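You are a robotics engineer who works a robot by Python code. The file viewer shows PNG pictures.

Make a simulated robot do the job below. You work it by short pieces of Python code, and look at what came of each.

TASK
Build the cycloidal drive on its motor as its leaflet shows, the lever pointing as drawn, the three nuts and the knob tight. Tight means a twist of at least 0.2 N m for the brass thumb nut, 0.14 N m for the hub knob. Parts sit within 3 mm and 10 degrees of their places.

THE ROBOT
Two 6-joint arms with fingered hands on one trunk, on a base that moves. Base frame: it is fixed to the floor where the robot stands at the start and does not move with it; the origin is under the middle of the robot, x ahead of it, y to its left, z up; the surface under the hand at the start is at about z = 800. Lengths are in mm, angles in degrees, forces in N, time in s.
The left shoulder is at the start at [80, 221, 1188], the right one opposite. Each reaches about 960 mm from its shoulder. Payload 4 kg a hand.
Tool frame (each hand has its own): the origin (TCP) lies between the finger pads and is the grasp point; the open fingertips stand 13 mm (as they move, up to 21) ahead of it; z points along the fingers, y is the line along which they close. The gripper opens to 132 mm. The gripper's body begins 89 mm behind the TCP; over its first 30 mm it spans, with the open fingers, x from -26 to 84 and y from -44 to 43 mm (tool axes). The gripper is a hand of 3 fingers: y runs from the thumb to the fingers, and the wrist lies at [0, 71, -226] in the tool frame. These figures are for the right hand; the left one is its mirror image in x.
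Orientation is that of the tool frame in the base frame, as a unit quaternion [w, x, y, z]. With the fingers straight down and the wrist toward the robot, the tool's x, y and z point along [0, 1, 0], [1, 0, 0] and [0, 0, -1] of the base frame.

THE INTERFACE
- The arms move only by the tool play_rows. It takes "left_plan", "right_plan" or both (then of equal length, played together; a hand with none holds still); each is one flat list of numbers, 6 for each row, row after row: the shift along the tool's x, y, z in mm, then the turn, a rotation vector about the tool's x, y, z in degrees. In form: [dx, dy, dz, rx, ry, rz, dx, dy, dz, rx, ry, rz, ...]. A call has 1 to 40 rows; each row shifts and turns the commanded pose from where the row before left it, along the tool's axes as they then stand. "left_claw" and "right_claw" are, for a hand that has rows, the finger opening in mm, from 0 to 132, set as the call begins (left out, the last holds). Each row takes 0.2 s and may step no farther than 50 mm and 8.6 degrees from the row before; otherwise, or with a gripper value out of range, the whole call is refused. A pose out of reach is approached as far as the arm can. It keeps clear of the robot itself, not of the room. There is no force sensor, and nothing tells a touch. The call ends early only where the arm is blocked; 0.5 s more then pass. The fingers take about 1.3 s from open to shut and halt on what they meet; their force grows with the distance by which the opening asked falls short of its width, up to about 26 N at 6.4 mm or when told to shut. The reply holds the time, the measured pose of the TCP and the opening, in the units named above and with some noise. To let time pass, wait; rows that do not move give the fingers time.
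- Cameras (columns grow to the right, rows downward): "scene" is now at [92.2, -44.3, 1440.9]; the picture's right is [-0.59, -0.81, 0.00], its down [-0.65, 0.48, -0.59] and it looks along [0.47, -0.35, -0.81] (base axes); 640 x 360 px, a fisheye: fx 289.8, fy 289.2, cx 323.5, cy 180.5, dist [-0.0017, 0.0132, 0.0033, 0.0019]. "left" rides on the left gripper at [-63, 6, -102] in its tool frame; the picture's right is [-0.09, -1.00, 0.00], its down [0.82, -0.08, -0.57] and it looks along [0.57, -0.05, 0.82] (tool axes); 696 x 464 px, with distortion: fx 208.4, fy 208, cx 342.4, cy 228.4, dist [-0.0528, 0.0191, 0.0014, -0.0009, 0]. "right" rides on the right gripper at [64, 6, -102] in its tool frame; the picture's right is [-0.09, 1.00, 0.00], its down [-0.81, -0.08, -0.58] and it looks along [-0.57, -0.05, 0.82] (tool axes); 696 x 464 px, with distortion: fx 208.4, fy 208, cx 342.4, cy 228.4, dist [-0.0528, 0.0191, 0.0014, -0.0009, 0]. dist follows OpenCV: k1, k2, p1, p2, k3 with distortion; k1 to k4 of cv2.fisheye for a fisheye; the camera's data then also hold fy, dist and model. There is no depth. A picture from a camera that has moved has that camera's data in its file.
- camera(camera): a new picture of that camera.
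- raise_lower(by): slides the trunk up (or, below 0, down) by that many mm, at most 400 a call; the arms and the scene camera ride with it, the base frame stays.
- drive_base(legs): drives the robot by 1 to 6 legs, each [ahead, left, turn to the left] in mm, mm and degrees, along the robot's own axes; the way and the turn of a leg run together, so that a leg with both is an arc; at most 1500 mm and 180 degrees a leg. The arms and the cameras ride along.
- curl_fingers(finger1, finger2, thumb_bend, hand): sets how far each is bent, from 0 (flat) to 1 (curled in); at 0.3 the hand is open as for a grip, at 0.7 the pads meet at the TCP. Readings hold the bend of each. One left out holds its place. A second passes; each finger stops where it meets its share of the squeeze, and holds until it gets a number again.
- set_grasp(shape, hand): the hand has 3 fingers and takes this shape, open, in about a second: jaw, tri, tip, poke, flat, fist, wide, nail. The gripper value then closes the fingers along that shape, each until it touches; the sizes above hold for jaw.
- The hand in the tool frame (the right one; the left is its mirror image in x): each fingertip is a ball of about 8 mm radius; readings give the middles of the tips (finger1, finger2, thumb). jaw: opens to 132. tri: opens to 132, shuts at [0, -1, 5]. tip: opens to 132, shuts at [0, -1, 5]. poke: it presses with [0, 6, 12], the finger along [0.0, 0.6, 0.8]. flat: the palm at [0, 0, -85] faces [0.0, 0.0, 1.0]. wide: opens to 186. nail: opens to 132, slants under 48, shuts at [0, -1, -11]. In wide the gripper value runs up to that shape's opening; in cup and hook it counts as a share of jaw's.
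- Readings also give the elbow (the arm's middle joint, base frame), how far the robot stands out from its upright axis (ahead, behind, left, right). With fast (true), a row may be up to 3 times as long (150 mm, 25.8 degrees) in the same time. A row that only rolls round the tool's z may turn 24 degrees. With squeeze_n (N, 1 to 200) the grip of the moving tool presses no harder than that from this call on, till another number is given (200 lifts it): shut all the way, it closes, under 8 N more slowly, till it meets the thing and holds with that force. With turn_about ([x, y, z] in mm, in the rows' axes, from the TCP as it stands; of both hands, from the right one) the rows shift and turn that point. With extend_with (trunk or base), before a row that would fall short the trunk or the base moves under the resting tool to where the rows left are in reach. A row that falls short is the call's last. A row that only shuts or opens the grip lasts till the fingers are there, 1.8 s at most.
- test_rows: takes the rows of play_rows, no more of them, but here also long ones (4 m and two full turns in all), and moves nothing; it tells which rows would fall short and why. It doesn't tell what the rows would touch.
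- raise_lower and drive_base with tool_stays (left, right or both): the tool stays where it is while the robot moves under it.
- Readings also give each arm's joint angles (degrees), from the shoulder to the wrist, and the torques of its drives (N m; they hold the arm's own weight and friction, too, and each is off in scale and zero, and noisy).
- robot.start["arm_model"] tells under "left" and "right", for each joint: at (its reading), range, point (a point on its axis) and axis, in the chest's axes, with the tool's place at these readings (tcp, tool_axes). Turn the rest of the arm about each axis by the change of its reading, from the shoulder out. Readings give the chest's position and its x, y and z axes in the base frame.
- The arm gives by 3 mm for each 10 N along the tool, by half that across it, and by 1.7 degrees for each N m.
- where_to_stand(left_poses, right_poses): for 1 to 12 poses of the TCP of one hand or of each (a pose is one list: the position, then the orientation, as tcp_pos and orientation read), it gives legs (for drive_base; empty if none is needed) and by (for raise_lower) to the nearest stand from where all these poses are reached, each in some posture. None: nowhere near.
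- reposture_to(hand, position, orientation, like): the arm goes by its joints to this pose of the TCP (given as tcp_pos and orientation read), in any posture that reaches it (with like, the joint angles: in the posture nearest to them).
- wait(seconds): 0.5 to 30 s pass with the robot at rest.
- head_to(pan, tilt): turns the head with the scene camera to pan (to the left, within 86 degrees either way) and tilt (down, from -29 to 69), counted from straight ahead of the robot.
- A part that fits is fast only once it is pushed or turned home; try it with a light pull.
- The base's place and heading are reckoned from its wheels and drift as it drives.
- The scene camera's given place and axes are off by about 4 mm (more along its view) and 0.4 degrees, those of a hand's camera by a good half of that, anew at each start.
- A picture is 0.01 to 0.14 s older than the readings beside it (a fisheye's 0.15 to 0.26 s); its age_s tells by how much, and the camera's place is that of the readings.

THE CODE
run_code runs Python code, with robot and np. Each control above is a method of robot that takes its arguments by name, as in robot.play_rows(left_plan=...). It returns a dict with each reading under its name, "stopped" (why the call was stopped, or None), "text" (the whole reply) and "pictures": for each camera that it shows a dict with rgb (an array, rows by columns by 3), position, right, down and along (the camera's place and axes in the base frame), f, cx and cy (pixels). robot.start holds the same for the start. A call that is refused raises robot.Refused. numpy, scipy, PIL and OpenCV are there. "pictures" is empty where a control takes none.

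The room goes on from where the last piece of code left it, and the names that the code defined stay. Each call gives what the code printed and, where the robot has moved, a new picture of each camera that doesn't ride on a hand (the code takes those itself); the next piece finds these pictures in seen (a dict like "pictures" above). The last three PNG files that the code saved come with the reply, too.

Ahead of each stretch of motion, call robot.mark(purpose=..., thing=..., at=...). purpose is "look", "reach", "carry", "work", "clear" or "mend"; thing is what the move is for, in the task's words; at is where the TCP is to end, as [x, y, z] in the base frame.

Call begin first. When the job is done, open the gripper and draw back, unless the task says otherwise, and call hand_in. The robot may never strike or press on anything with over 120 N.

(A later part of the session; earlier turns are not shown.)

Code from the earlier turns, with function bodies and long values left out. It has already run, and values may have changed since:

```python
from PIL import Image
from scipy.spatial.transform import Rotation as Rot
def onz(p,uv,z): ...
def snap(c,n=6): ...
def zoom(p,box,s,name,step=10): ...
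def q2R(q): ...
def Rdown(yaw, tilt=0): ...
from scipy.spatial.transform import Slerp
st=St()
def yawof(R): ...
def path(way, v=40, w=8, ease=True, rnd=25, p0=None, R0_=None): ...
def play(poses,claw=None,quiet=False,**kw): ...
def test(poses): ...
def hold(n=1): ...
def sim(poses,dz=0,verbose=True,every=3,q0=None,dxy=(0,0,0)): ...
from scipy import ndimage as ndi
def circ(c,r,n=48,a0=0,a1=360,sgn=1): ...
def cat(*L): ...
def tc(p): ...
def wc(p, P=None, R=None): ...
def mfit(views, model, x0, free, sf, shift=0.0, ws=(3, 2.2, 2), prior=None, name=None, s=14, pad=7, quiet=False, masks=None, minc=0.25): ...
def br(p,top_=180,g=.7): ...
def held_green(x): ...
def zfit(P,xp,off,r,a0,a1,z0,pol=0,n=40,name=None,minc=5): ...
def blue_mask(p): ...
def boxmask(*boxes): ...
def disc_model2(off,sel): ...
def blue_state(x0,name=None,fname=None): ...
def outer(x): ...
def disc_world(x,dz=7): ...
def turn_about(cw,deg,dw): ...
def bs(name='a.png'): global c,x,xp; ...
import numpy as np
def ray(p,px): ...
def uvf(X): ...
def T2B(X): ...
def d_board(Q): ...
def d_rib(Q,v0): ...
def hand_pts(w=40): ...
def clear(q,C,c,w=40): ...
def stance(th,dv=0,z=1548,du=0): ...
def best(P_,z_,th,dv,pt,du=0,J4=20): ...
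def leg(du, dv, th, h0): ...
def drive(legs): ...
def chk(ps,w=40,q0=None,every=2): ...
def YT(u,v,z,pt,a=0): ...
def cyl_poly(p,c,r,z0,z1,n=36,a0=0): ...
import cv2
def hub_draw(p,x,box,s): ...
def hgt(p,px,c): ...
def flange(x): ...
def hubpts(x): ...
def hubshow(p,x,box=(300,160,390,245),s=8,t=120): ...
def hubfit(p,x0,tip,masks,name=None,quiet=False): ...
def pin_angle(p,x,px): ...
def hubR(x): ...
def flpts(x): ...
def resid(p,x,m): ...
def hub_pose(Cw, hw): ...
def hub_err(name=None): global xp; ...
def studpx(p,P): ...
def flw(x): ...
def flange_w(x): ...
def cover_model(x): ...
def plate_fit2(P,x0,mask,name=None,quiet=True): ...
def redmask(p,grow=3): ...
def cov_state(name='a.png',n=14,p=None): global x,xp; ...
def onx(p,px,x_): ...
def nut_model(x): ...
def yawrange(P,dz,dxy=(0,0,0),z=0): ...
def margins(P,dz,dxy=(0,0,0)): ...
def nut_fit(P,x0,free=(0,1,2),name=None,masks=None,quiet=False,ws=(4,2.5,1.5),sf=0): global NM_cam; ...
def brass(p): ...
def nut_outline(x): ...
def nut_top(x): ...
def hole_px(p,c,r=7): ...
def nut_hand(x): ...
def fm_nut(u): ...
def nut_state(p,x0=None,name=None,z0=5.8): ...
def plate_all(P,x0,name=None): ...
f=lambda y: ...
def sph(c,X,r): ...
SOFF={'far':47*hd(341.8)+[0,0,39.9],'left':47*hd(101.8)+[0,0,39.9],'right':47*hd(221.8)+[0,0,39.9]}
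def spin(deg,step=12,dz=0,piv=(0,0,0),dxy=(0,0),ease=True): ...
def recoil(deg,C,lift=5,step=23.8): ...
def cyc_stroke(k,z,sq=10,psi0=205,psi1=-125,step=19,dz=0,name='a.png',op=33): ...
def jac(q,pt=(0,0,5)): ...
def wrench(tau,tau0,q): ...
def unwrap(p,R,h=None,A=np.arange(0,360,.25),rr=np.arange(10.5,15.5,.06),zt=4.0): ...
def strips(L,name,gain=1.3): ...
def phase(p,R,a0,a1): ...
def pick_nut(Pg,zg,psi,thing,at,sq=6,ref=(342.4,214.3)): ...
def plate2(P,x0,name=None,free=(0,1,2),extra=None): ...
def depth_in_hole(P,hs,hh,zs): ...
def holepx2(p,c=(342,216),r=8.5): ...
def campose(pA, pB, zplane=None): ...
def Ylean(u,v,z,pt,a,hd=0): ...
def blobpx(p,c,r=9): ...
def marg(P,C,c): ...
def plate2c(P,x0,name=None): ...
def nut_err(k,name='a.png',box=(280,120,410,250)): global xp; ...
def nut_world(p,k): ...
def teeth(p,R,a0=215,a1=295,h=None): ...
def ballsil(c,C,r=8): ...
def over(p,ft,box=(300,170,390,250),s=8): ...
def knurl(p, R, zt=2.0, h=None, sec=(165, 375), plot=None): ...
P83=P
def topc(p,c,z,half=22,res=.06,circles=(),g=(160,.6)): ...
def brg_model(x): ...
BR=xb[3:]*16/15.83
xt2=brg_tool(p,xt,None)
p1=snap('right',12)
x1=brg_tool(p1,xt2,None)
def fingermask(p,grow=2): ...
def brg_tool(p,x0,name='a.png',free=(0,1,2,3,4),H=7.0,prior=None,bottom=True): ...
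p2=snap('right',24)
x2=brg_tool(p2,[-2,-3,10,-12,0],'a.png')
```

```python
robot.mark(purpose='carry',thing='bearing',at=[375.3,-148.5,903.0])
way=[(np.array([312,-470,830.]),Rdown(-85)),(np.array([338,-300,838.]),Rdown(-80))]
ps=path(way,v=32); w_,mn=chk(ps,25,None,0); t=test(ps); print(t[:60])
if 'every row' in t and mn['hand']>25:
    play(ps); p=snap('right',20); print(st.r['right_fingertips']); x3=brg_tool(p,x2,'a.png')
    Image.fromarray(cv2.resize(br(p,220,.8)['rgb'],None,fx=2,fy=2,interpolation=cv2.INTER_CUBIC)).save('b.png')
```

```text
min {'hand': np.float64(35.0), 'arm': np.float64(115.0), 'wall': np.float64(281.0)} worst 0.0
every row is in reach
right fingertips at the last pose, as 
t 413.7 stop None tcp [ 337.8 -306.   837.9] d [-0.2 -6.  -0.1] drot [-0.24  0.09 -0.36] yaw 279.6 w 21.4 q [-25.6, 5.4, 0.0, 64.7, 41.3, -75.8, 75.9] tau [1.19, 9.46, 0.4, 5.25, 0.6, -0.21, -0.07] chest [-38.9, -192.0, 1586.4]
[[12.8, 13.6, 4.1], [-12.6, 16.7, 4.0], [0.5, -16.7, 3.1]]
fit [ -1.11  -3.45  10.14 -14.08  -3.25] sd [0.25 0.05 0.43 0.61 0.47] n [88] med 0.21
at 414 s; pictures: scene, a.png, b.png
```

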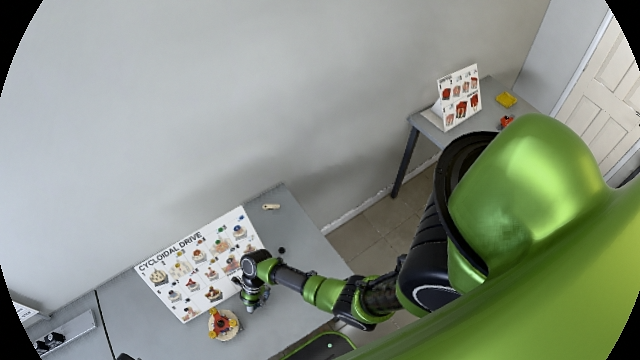

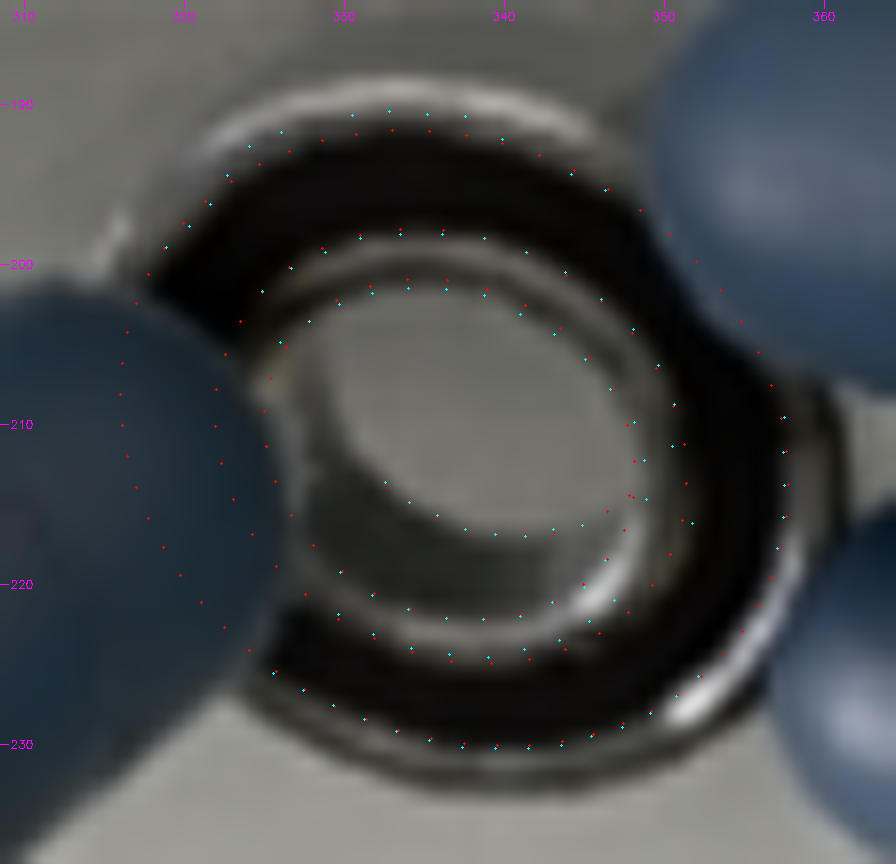

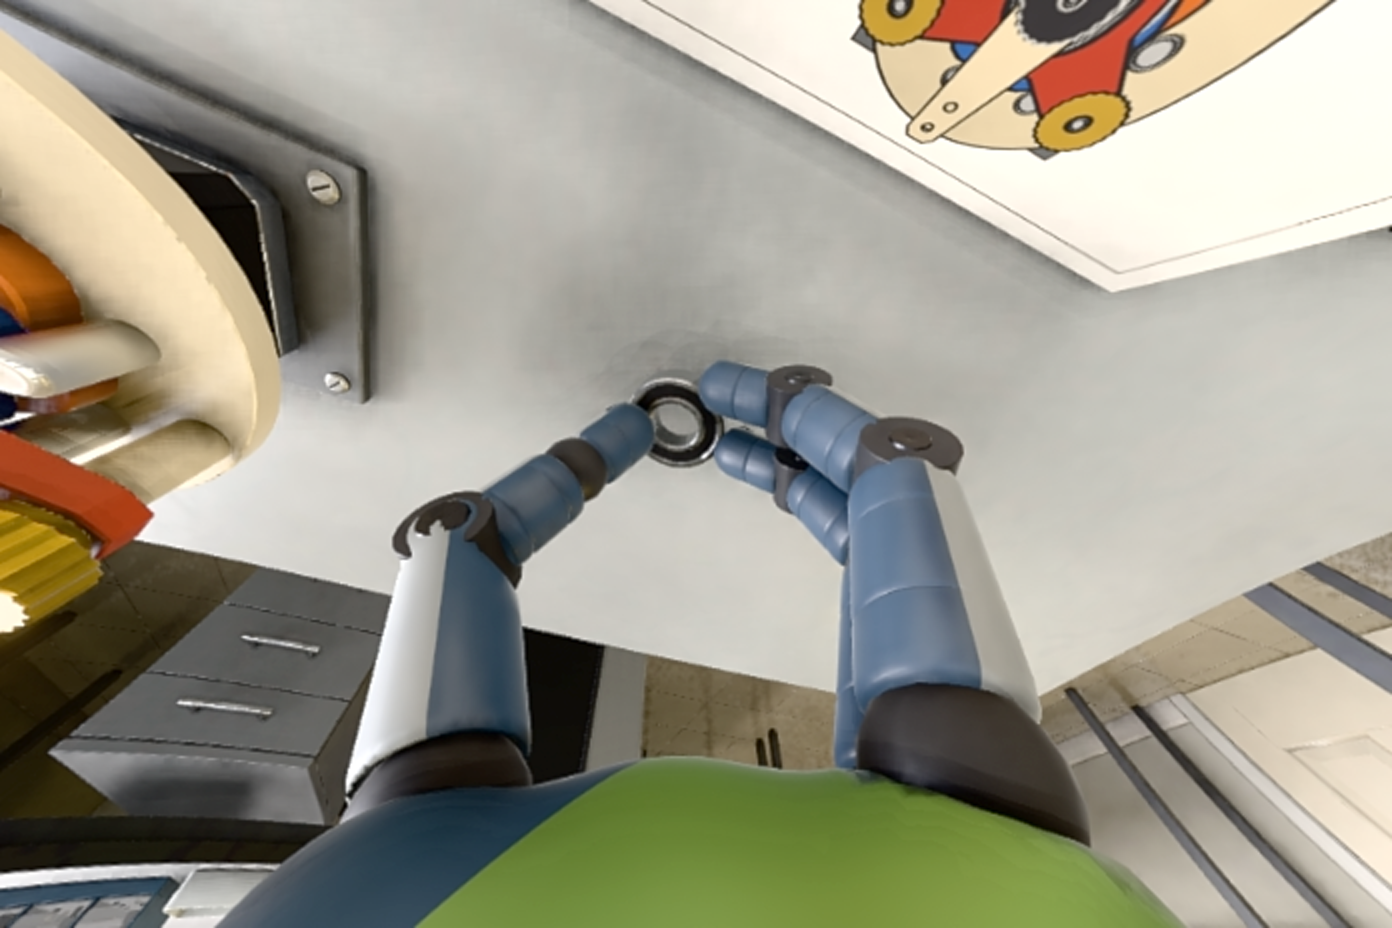

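```python
def brg_pose(x,C,psi):
    Rb=Rot.from_rotvec(np.radians([x[3],x[4],0])).as_matrix(); R=Rdown(psi)@Rb.T; b=x[:3]+Rb@[0,0,7.]
    return (np.array(C,float)-R@b,R)
xs=x3.copy(); xs[3:]=[-13.5,-3.5]; PL=np.array([375.2,-148.3,853.9]); xp=np.r_[PL,55]
T1=brg_pose(xs,PL+[0,0,58],-78); T2=brg_pose(xs,PL+[0,0,45.5],-78)
Rm=Slerp([0,1],Rot.from_matrix([st.R,T1[1]]))(.5).as_matrix()
way=[(np.array([350,-268,905.]),Rm),(T1[0]+[-6,-40,3],T1[1]),T1]
ps=path(way,v=30,rnd=15); ps+=path([T2],v=7,p0=T1[0],R0_=T1[1]); t=test(ps); print(t[:60],len(ps),T2[0]); sim(ps,every=3)
if 'every row' in t:
    play(ps); p=snap('right',20); P=wc(p); print(st.r['right_fingertips'])
    Image.fromarray(cv2.resize(br(p,220,.8)['rgb'][100:300,220:460],None,fx=5,fy=5,interpolation=cv2.INTER_CUBIC)).save('b.png')
    x4=brg_tool(p,x3,'a.png',bottom=False); xp=plate2c(P,xp,'c.png'); print(xp)
```

```text
every row is in reach
right fingertips at the last pose, as  11 [ 376.9  -153.79  915.5 ]
0 [ 414. -174.  851.] 280 [-26.   6.  66.  43. -77.  76.] err 0.0 jump 2
3 [ 415. -125.  912.] 281 [-28.   6.  75.  49. -83.  81.] err 0.0 jump 2
6 [408. -44. 929.] 282 [-36.  11.  69.  55. -77.  83.] err 0.0 jump 3
9 [406. -30. 919.] 282 [-37.  13.  65.  55. -74.  82.] err 0.0 jump 2
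10 [406. -30. 916.] 282 [-37.  13.  65.  55. -74.  82.] err 0.0 jump 1
t 417.1 stop None tcp [ 376.6 -157.7  915.8] d [-0.3 -3.9  0.3] drot [-0.13  0.02 -0.21] yaw 282.2 w 19.4 q [-37.1, 12.1, 0.0, 66.0, 55.1, -74.3, 82.3] tau [0.84, 12.15, 0.45, 6.1, 0.66, -0.17, 0.05] chest [-37.3, -192.7, 1586.2]
[[11.9, 13.3, 5.3], [-11.5, 17.5, 4.8], [0.5, -16.7, 3.1]]
fit [ 2.45 -3.11  3.74 -2.73  0.65] sd [0.39 0.05 0.69 0.85 0.83] n [81] med 0.36
[ 374.74 -147.36  854.81   55.  ]
at 417 s; pictures: scene, b.png, a.png, c.png
```

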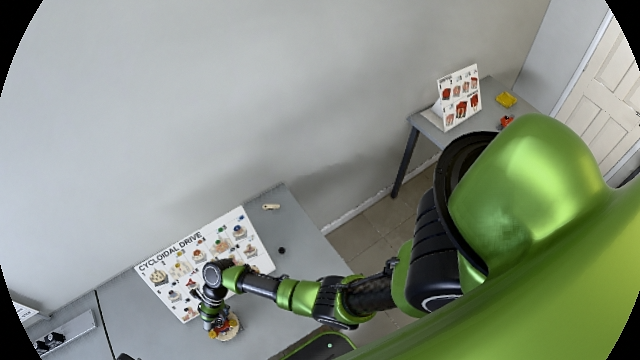

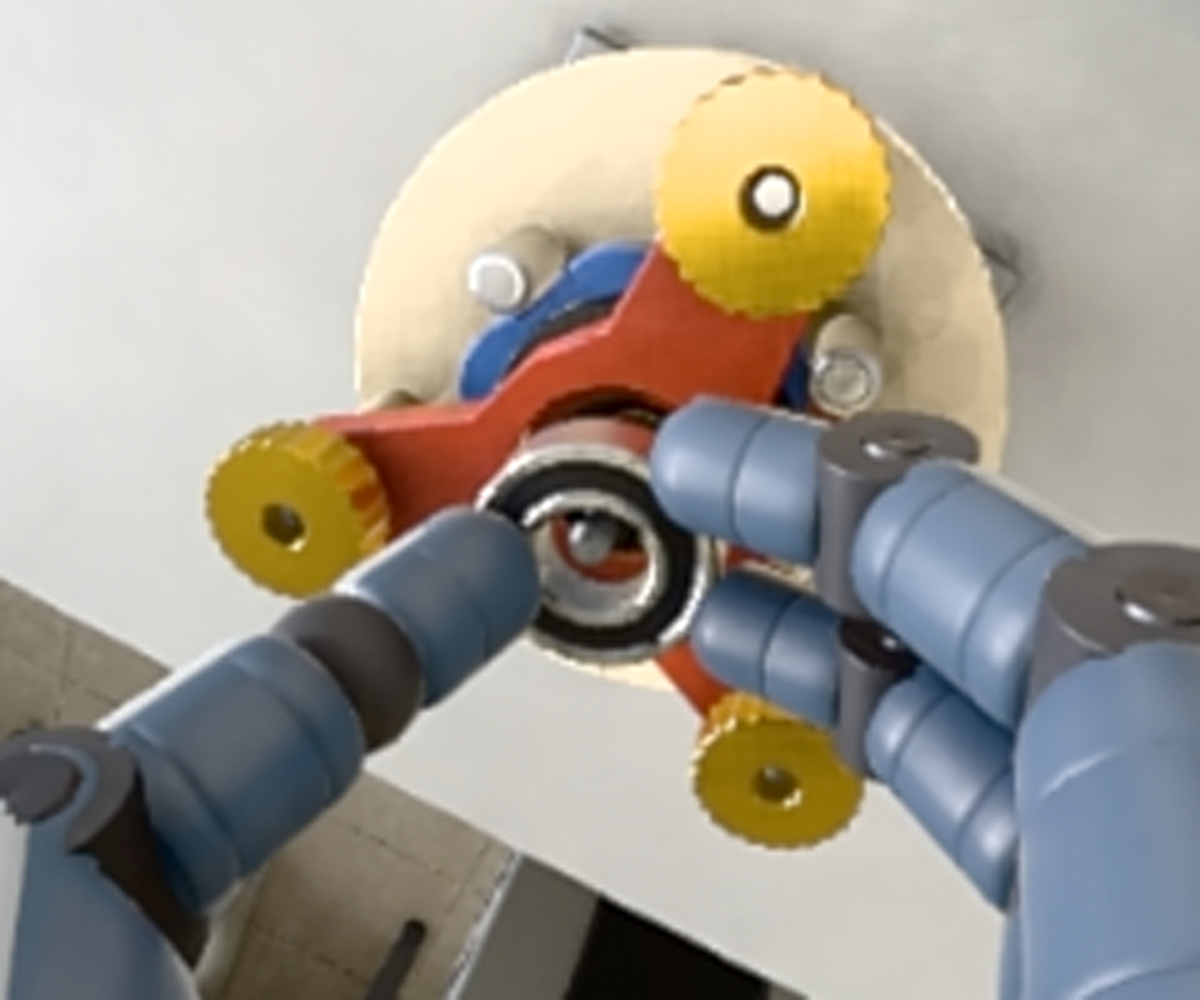

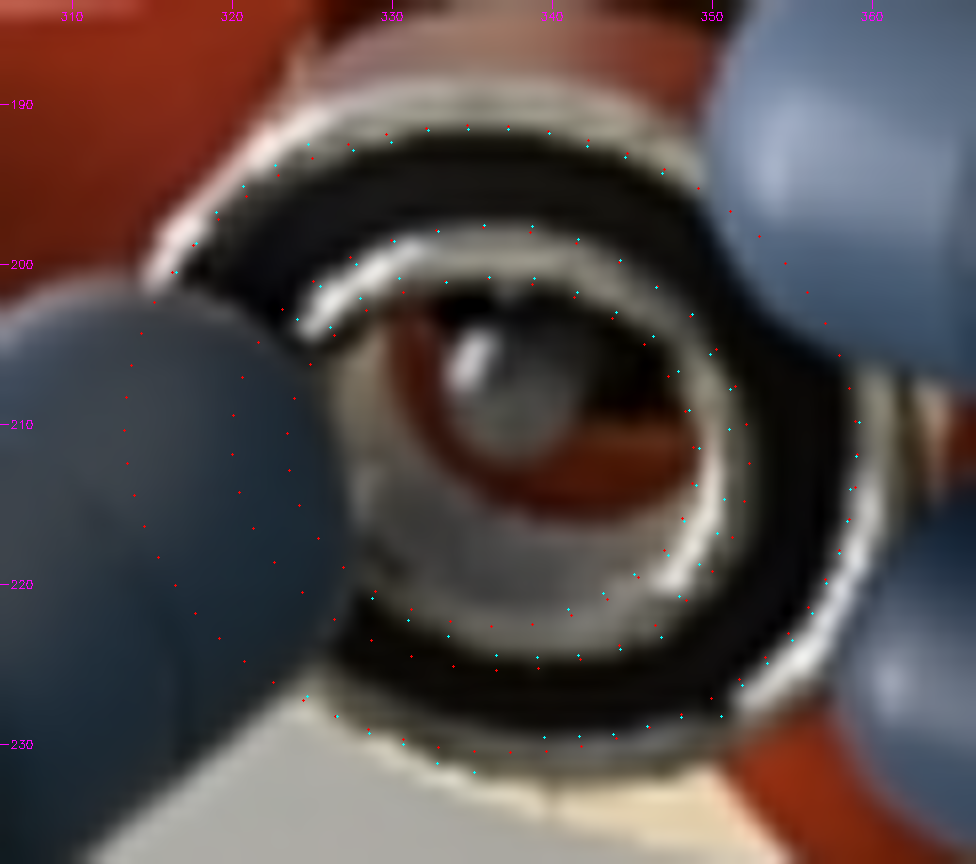

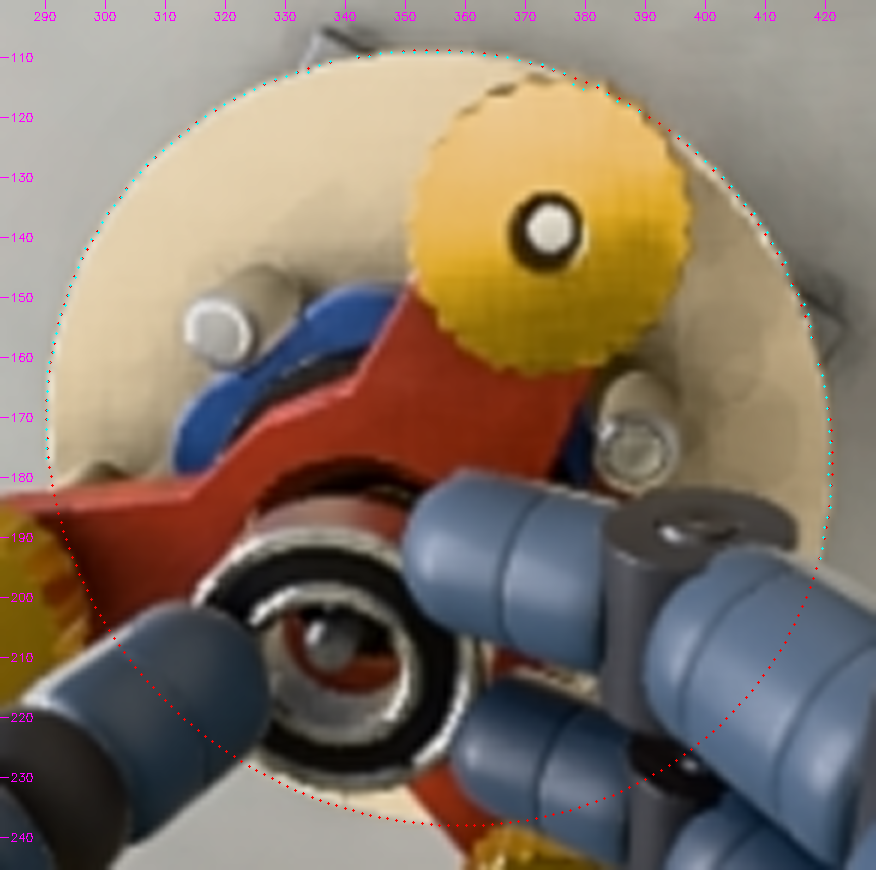

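```python
def brg_err(p,x0,name='a.png'):
    global xp
    P=wc(p); xp=plate2c(P,xp)
    x=brg_tool(p,x0,name,prior={2:(x0[2],.15),3:(x0[3],.7),4:(x0[4],.7)})
    Rb=Rot.from_rotvec(np.radians([x[3],x[4],0])).as_matrix(); b=st.p+st.R@(x[:3]+Rb@[0,0,7.]); ax=st.R@Rb@[0,0,-1]
    print('plate',xp[:3].round(2),'bottom rel. plate',(b-xp[:3]).round(2),'axis tilt',np.degrees(ax[:2]).round(1)); return x,b-xp[:3]
x4,e=brg_err(p,x3)
print('stud top',(onz(P,np.array([337.6,208.6]),xp[2]+51.2)-xp[:3]).round(2))
```

```text
fit [ -0.79  -2.88  10.05 -13.61  -2.35] sd [0.1  0.04 0.16 0.49 0.29] n [98] med 0.16
plate [ 374.75 -147.36  854.82] bottom rel. plate [ 1.02 -1.41 44.56] axis tilt [-1.1 -0.1]
stud top [ 2.73 -1.32 51.2 ]
at 417 s; pictures: a.png
```

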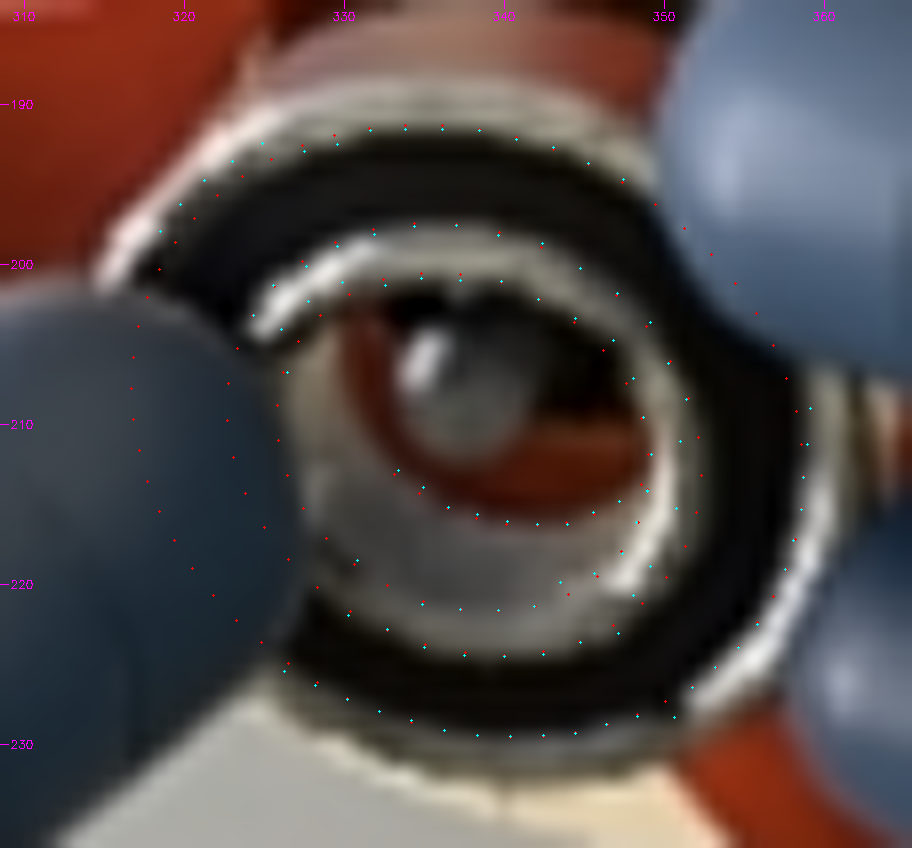

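```python
P=wc(p); x83=plate2c(P83,np.array([375.11,-148.,853.89,55]))
for z in (46,48,50,51.2): print(z,(onz(P,np.array([337.6,208.8]),xp[2]+z)-xp[:3])[:2].round(2),(onz(P83,np.array([290.7,146.8]),x83[2]+z)-x83[:3])[:2].round(2))
print(P['position']-xp[:3])
for k,c in (('far',(374.3,138.6)),): print(k,(onz(P,np.array(c),xp[2]+39.9)-xp[:3]-SOFF[k]).round(2))
zoom(br(p,140,.7),(325,195,355,225),30,'a.png',step=5)
x=mfit([P],lambda x:circ(x[:3],x[3],24,-30,50),np.r_[xp[:2]+[.3,-.6],xp[2]+33,16.2],[0],0,ws=(2,1.5),name='b.png'); print('pocket',x[:2]-xp[:2])
```

```text
46 [-0.36 -0.27] [0.16 0.05]
48 [ 0.78 -0.68] [ 0.72 -0.33]
50 [ 1.91 -1.09] [ 1.27 -0.71]
51.2 [ 2.59 -1.34] [ 1.61 -0.94]
[ 65.85 -24.25 162.9 ]
far [ 0.12 -0.11 -0.  ]
fit [ 375.53 -147.96  887.82   16.2 ] sd [0.05] n [23] med 0.16
pocket [ 0.78 -0.6 ]
at 417 s; pictures: a.png, b.png
```

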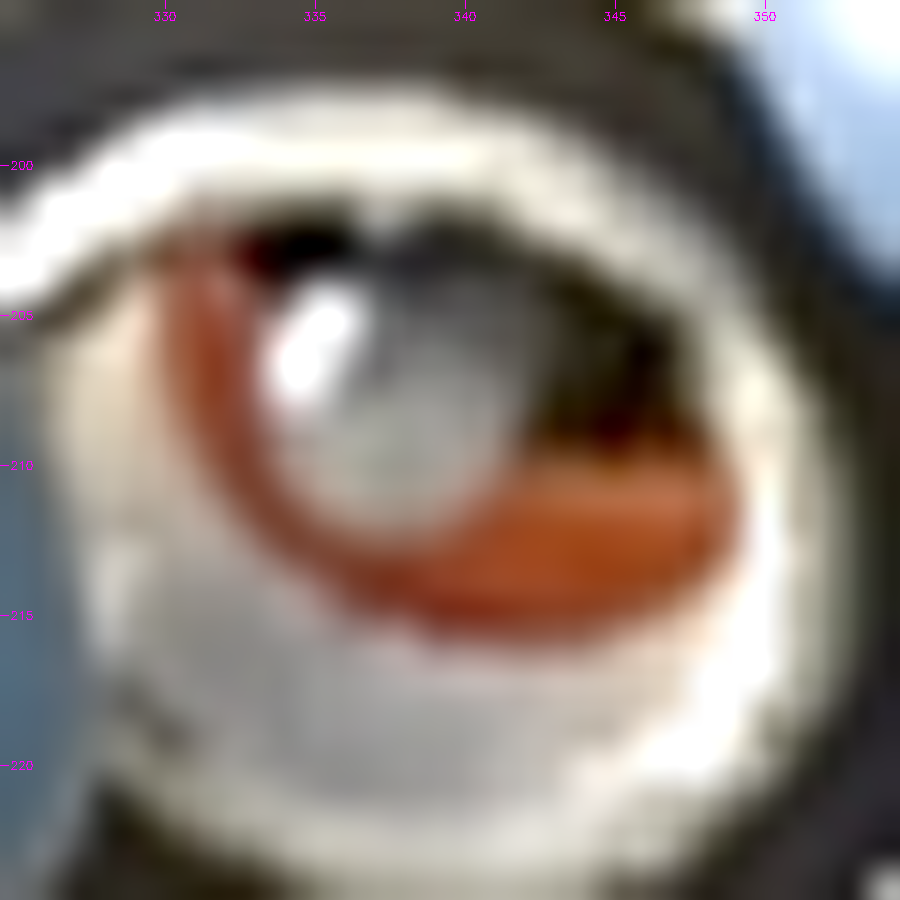

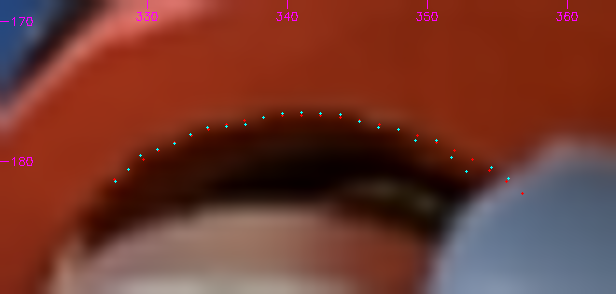

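```python
robot.mark(purpose='carry',thing='bearing',at=[float(st.p[0]-.5),float(st.p[1]+.9),float(st.p[2]-11)])
play([(st.p+[-.5,.9,-2.5],st.R),(st.p+[-.5,.9,-6],st.R),(st.p+[-.5,.9,-8.5],st.R)])
p=snap('right',20); x5,e=brg_err(p,x4); print(st.r['right_fingertips'])
Image.fromarray(cv2.resize(br(p,200,.8)['rgb'][160:260,290:400],None,fx=10,fy=10,interpolation=cv2.INTER_CUBIC)).save('b.png')
```

```text
t 418.3 stop None tcp [ 374.9 -157.4  908.1] d [-1.5 -4.5  1.1] drot [-0.13  0.02 -0.21] yaw 282.2 w 13.5 q [-37.2, 12.5, 0.0, 63.9, 55.5, -73.3, 80.9] tau [1.14, 12.25, 0.46, 5.64, 0.36, -0.04, 0.04] chest [-37.3, -192.5, 1586.2]
fit [  0.65  -2.56   9.96 -13.64 -10.18] sd [0.17 0.12 0.17 0.65 1.2 ] n [36] med 0.52
plate [ 375.   -147.28  854.23] bottom rel. plate [ 0.83 -0.85 36.79] axis tilt [6.4 1.6]
[[12.3, 8.6, 2.6], [-12.0, 10.4, 3.1], [0.9, -11.9, 2.1]]
at 419 s; pictures: scene, a.png, b.png
```

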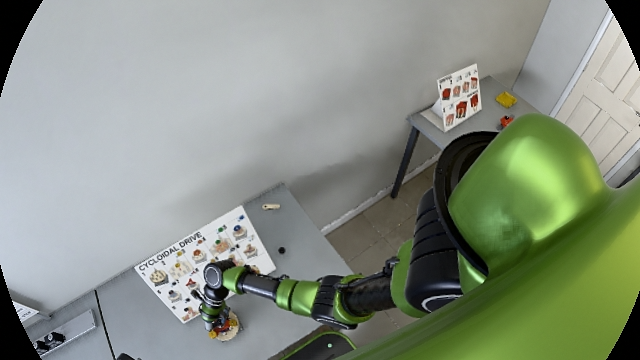

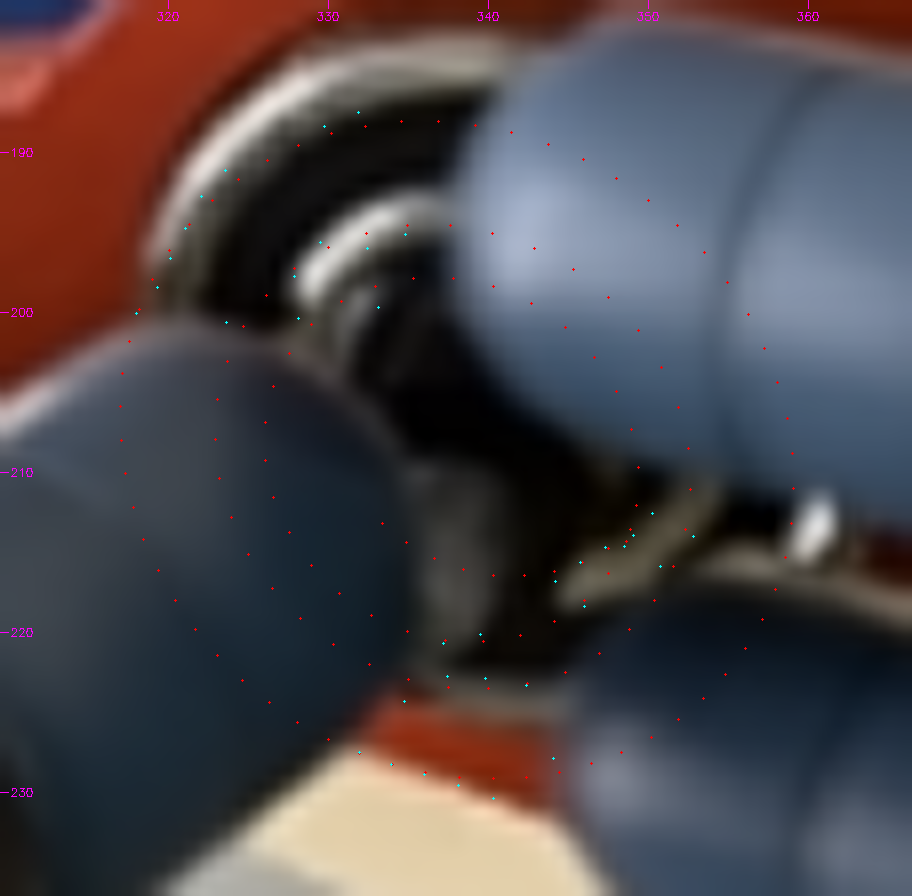

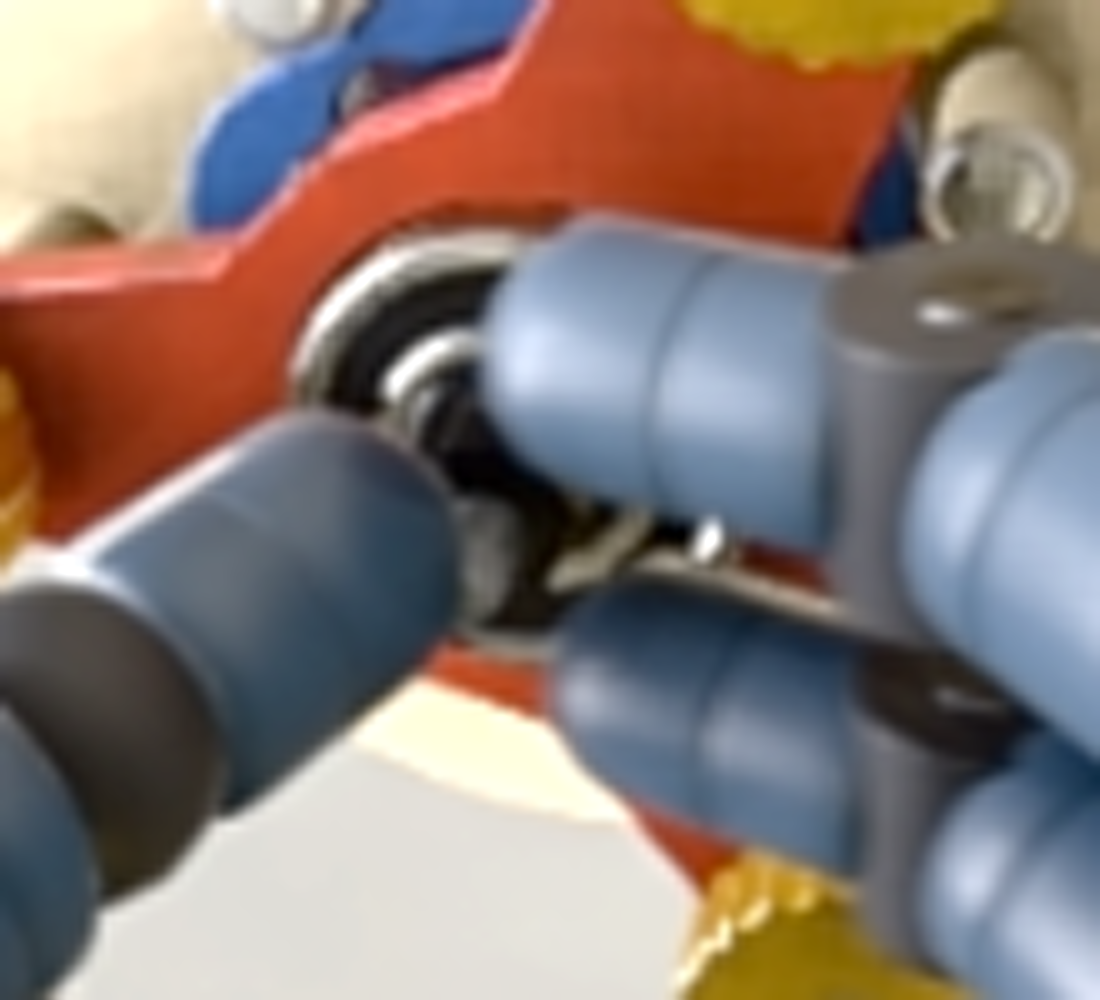

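```python
def brg_world(p,z0,name='a.png',free=(0,1,2),c=(0.5,-0.5)):
    P=wc(p); xq=plate2c(P,xp)
    m=lambda x:cat(circ(x[:3],BR[0],60,sgn=-1),circ(x[:3],BR[1],36),circ(x[:3],BR[2],30,sgn=-1),circ(x[:3],BR[3],60))
    x=np.r_[xq[:2]+c,xq[2]+z0]
    for i in range(2): x=mfit([P],m,x,list(free),0,ws=(3,2,1.5),name=name,s=16,masks=[fingermask(p)],quiet=i==0)
    print('bearing top rel. plate',(x-xq[:3]).round(2)); return x-xq[:3]
brg_world(p,31,free=(2,)); brg_world(p,31,'b.png')
```

```text
fit [ 375.5  -147.78  886.28] sd [0.15] n [42] med 0.46
bearing top rel. plate [ 0.5  -0.5  32.05]
fit [ 370.64 -145.25  879.27] sd [0.27 0.17 0.56] n [53] med 0.3
bearing top rel. plate [-4.35  2.02 25.05]
at 419 s; pictures: a.png, b.png
```

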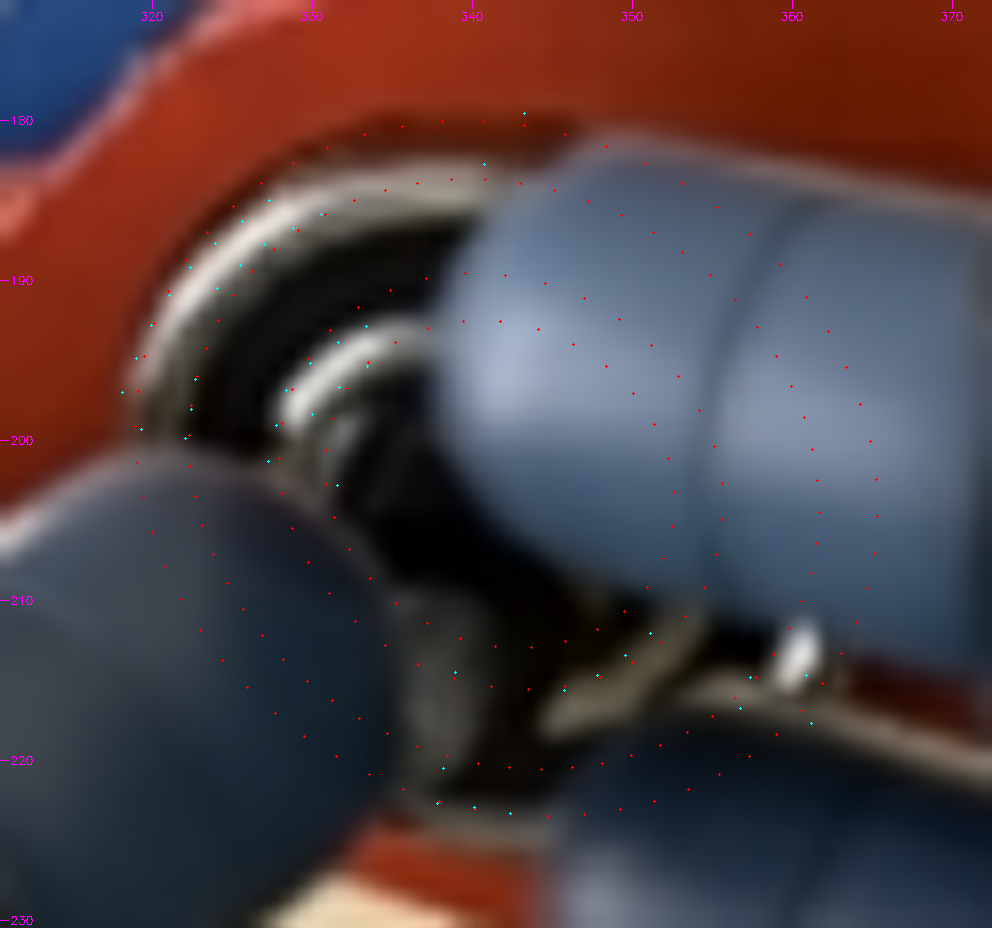

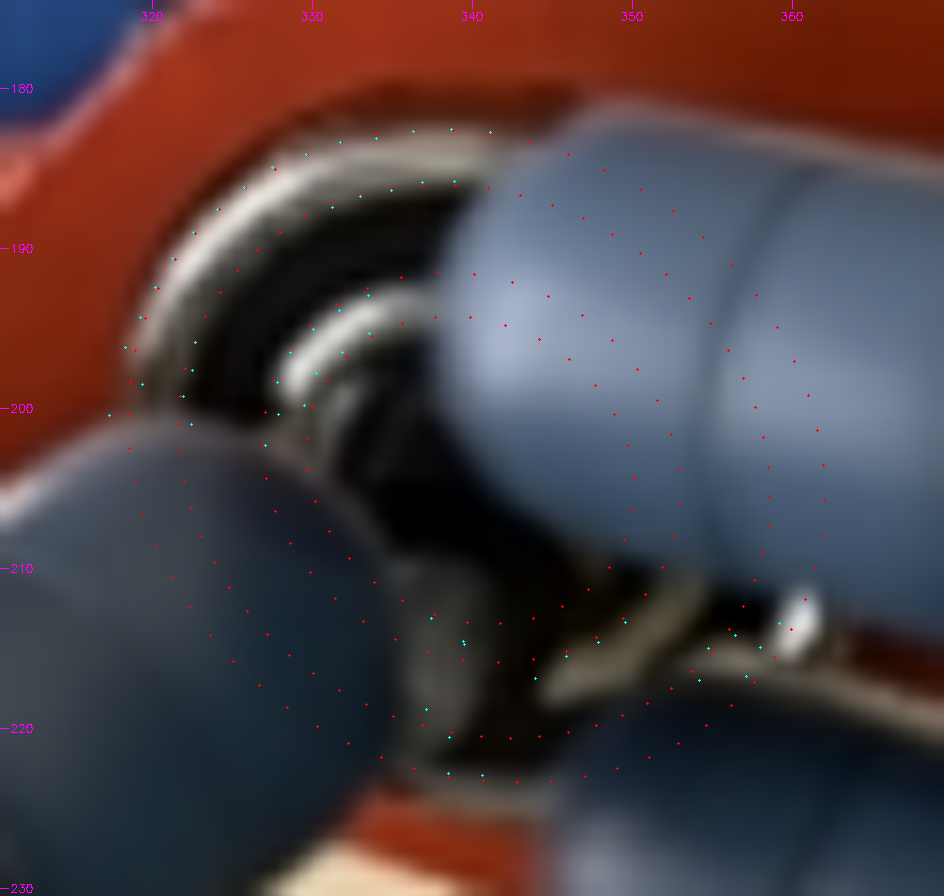

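```python
robot.mark(purpose='clear',thing='bearing',at=[375.5,-147.8,915.0])
play(hold(1),claw=30,quiet=True)
play(path([(np.array([375.5,-147.8,915.0]),Rdown(-78))],v=6,w=5))
p=snap('right',24); print(st.r['right_fingertips']); e=brg_world(p,35,free=(2,)); e=brg_world(p,35,'c.png')
Image.fromarray(cv2.resize(br(p,200,.8)['rgb'][160:260,290:400],None,fx=10,fy=10,interpolation=cv2.INTER_CUBIC)).save('b.png')
```

```text
t 421.0 stop None tcp [ 374.5 -151.6  914.6] d [-1.  -3.8 -0.4] drot [-0.35  0.08 -0.41] yaw 281.6 w 30.5 q [-43.8, 15.0, 0.0, 65.9, 40.2, -73.6, 95.3] tau [1.08, 13.41, 0.43, 6.11, 0.43, -0.08, 0.04] chest [-37.2, -192.5, 1586.2]
[[12.0, 22.5, 5.1], [-11.3, 23.0, 5.6], [-0.9, -23.7, 4.1]]
fit [ 376.05 -148.01  889.6 ] sd [0.06] n [172] med 0.26
bearing top rel. plate [ 0.5 -0.5 35.1]
fit [ 375.57 -148.05  888.62] sd [0.1  0.03 0.2 ] n [170] med 0.22
bearing top rel. plate [ 0.02 -0.54 34.12]
at 421 s; pictures: scene, a.png, c.png, b.png
```

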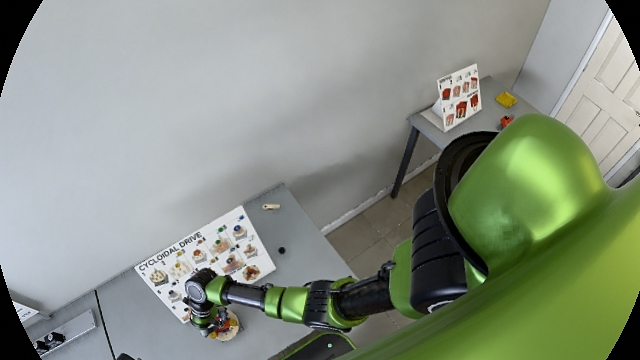

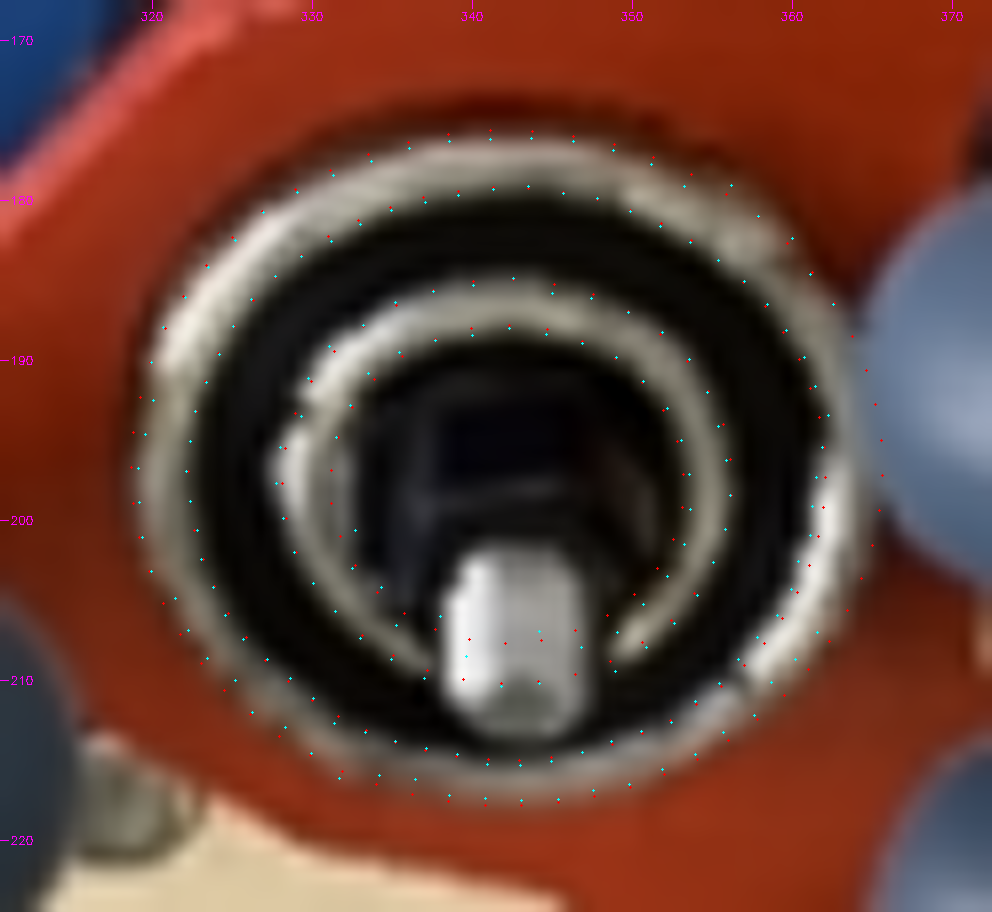

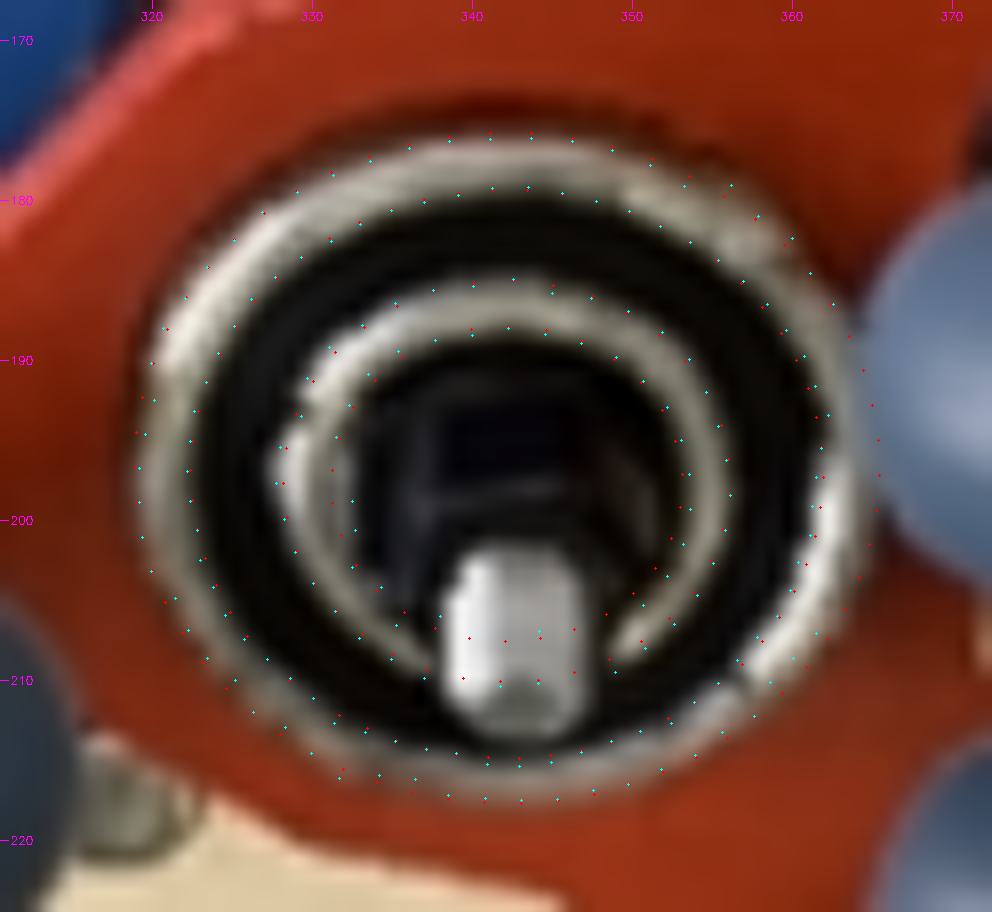

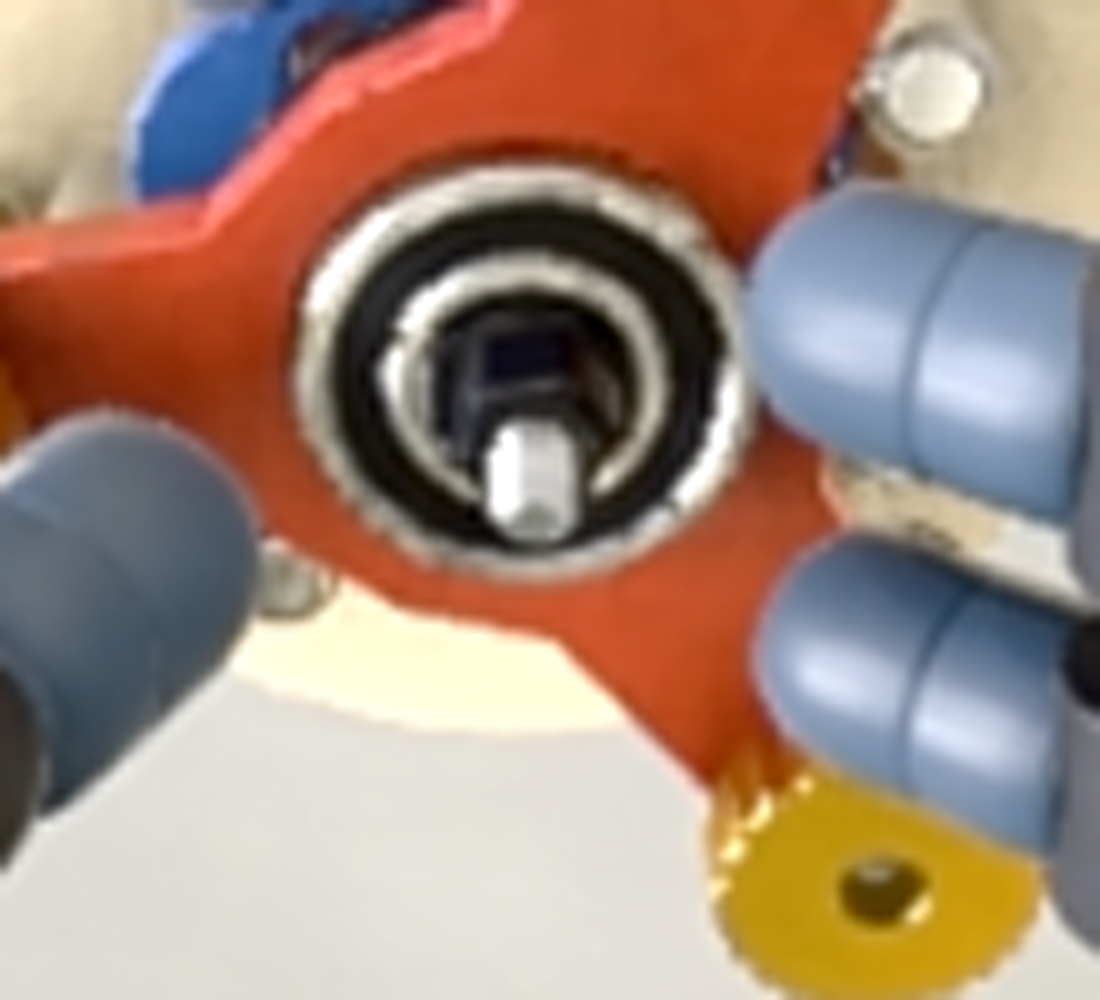

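```python
R84=p; P84=wc(p); xq=plate2c(P84,xp); xp=xq; c0=xq[:3]+[0.4,-0.5,0]; print(xq)
for nm,px,r in (('stud top',(343.0,211.6),0),('hex top near edge',(342,198.2),5.0),('hex foot near edge',(341.7,192.5),5.0),('shoulder rim',(341.5,190.5),6.8)):
    d=P84['position']-c0; d[2]=0; d/=np.linalg.norm(d); print(nm,hgt(P84,np.array(px),c0+d*r)[0]-xq[2])
Tp=np.r_[c0[:2]-st.R[:2,1]*2.2,xq[2]+35+15.5]
robot.mark(purpose='work',thing='bearing',at=[float(Tp[0]),float(Tp[1]),float(Tp[2]-5)])
play([(Tp+[0,0,8],st.R),(Tp+[0,0,6],st.R),(Tp+[0,0,4],st.R)],claw=6,squeeze_n=5); print(st.r['right_fingertips']); tau0=st.r['right_joint torques']
pa=snap('right',12)
play(path([(Tp+[0,0,-5.5],st.R)],v=3)); print(st.r['right_fingertips'],wrench(st.r['right_joint torques'],tau0,st.q))
p=snap('right',16); print(plate2c(wc(p),xp))
Image.fromarray(np.hstack([zoom(br(q,200,.8),(300,160,390,250),8,None) for q in (pa,p)])).save('a.png')
```

```text
[ 375.55 -147.51  854.49   55.  ]
stud top 53.205323950847855
hex top near edge 45.00532395084781
hex foot near edge 36.705323950847855
shoulder rim 37.40532395084779
t 422.1 stop None tcp [ 374.9 -150.6  909. ] d [-0.6 -4.7  0. ] drot [-0.24  0.09 -0.41] yaw 281.6 w 6.2 q [-44.0, 15.5, 0.0, 64.2, 40.5, -72.6, 94.6] tau [0.62, 13.57, 0.41, 6.06, 0.47, 0.01, 0.01] chest [-37.2, -192.6, 1586.2]
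[[11.9, 11.7, 5.2], [-12.3, 11.5, 4.4], [0.3, -10.0, 3.3]]
t 423.7 stop None tcp [ 376.4 -149.5  904. ] d [ 0.9 -3.6  4.5] drot [-0.22 -0.14 -0.41] yaw 281.6 w 6.2 q [-44.0, 16.2, 0.0, 62.1, 40.8, -71.4, 93.7] tau [-0.03, 10.22, 0.43, 2.82, 0.14, 0.18, -0.12] chest [-37.7, -192.6, 1586.3]
[[11.5, 10.1, 4.6], [-12.3, 11.5, 4.4], [-0.1, -12.6, 4.2]] [  3.35   3.25 -11.79  -0.18   0.65   0.25]
[ 373.74 -147.94  850.05   55.  ]
at 424 s; pictures: scene, a.png
```

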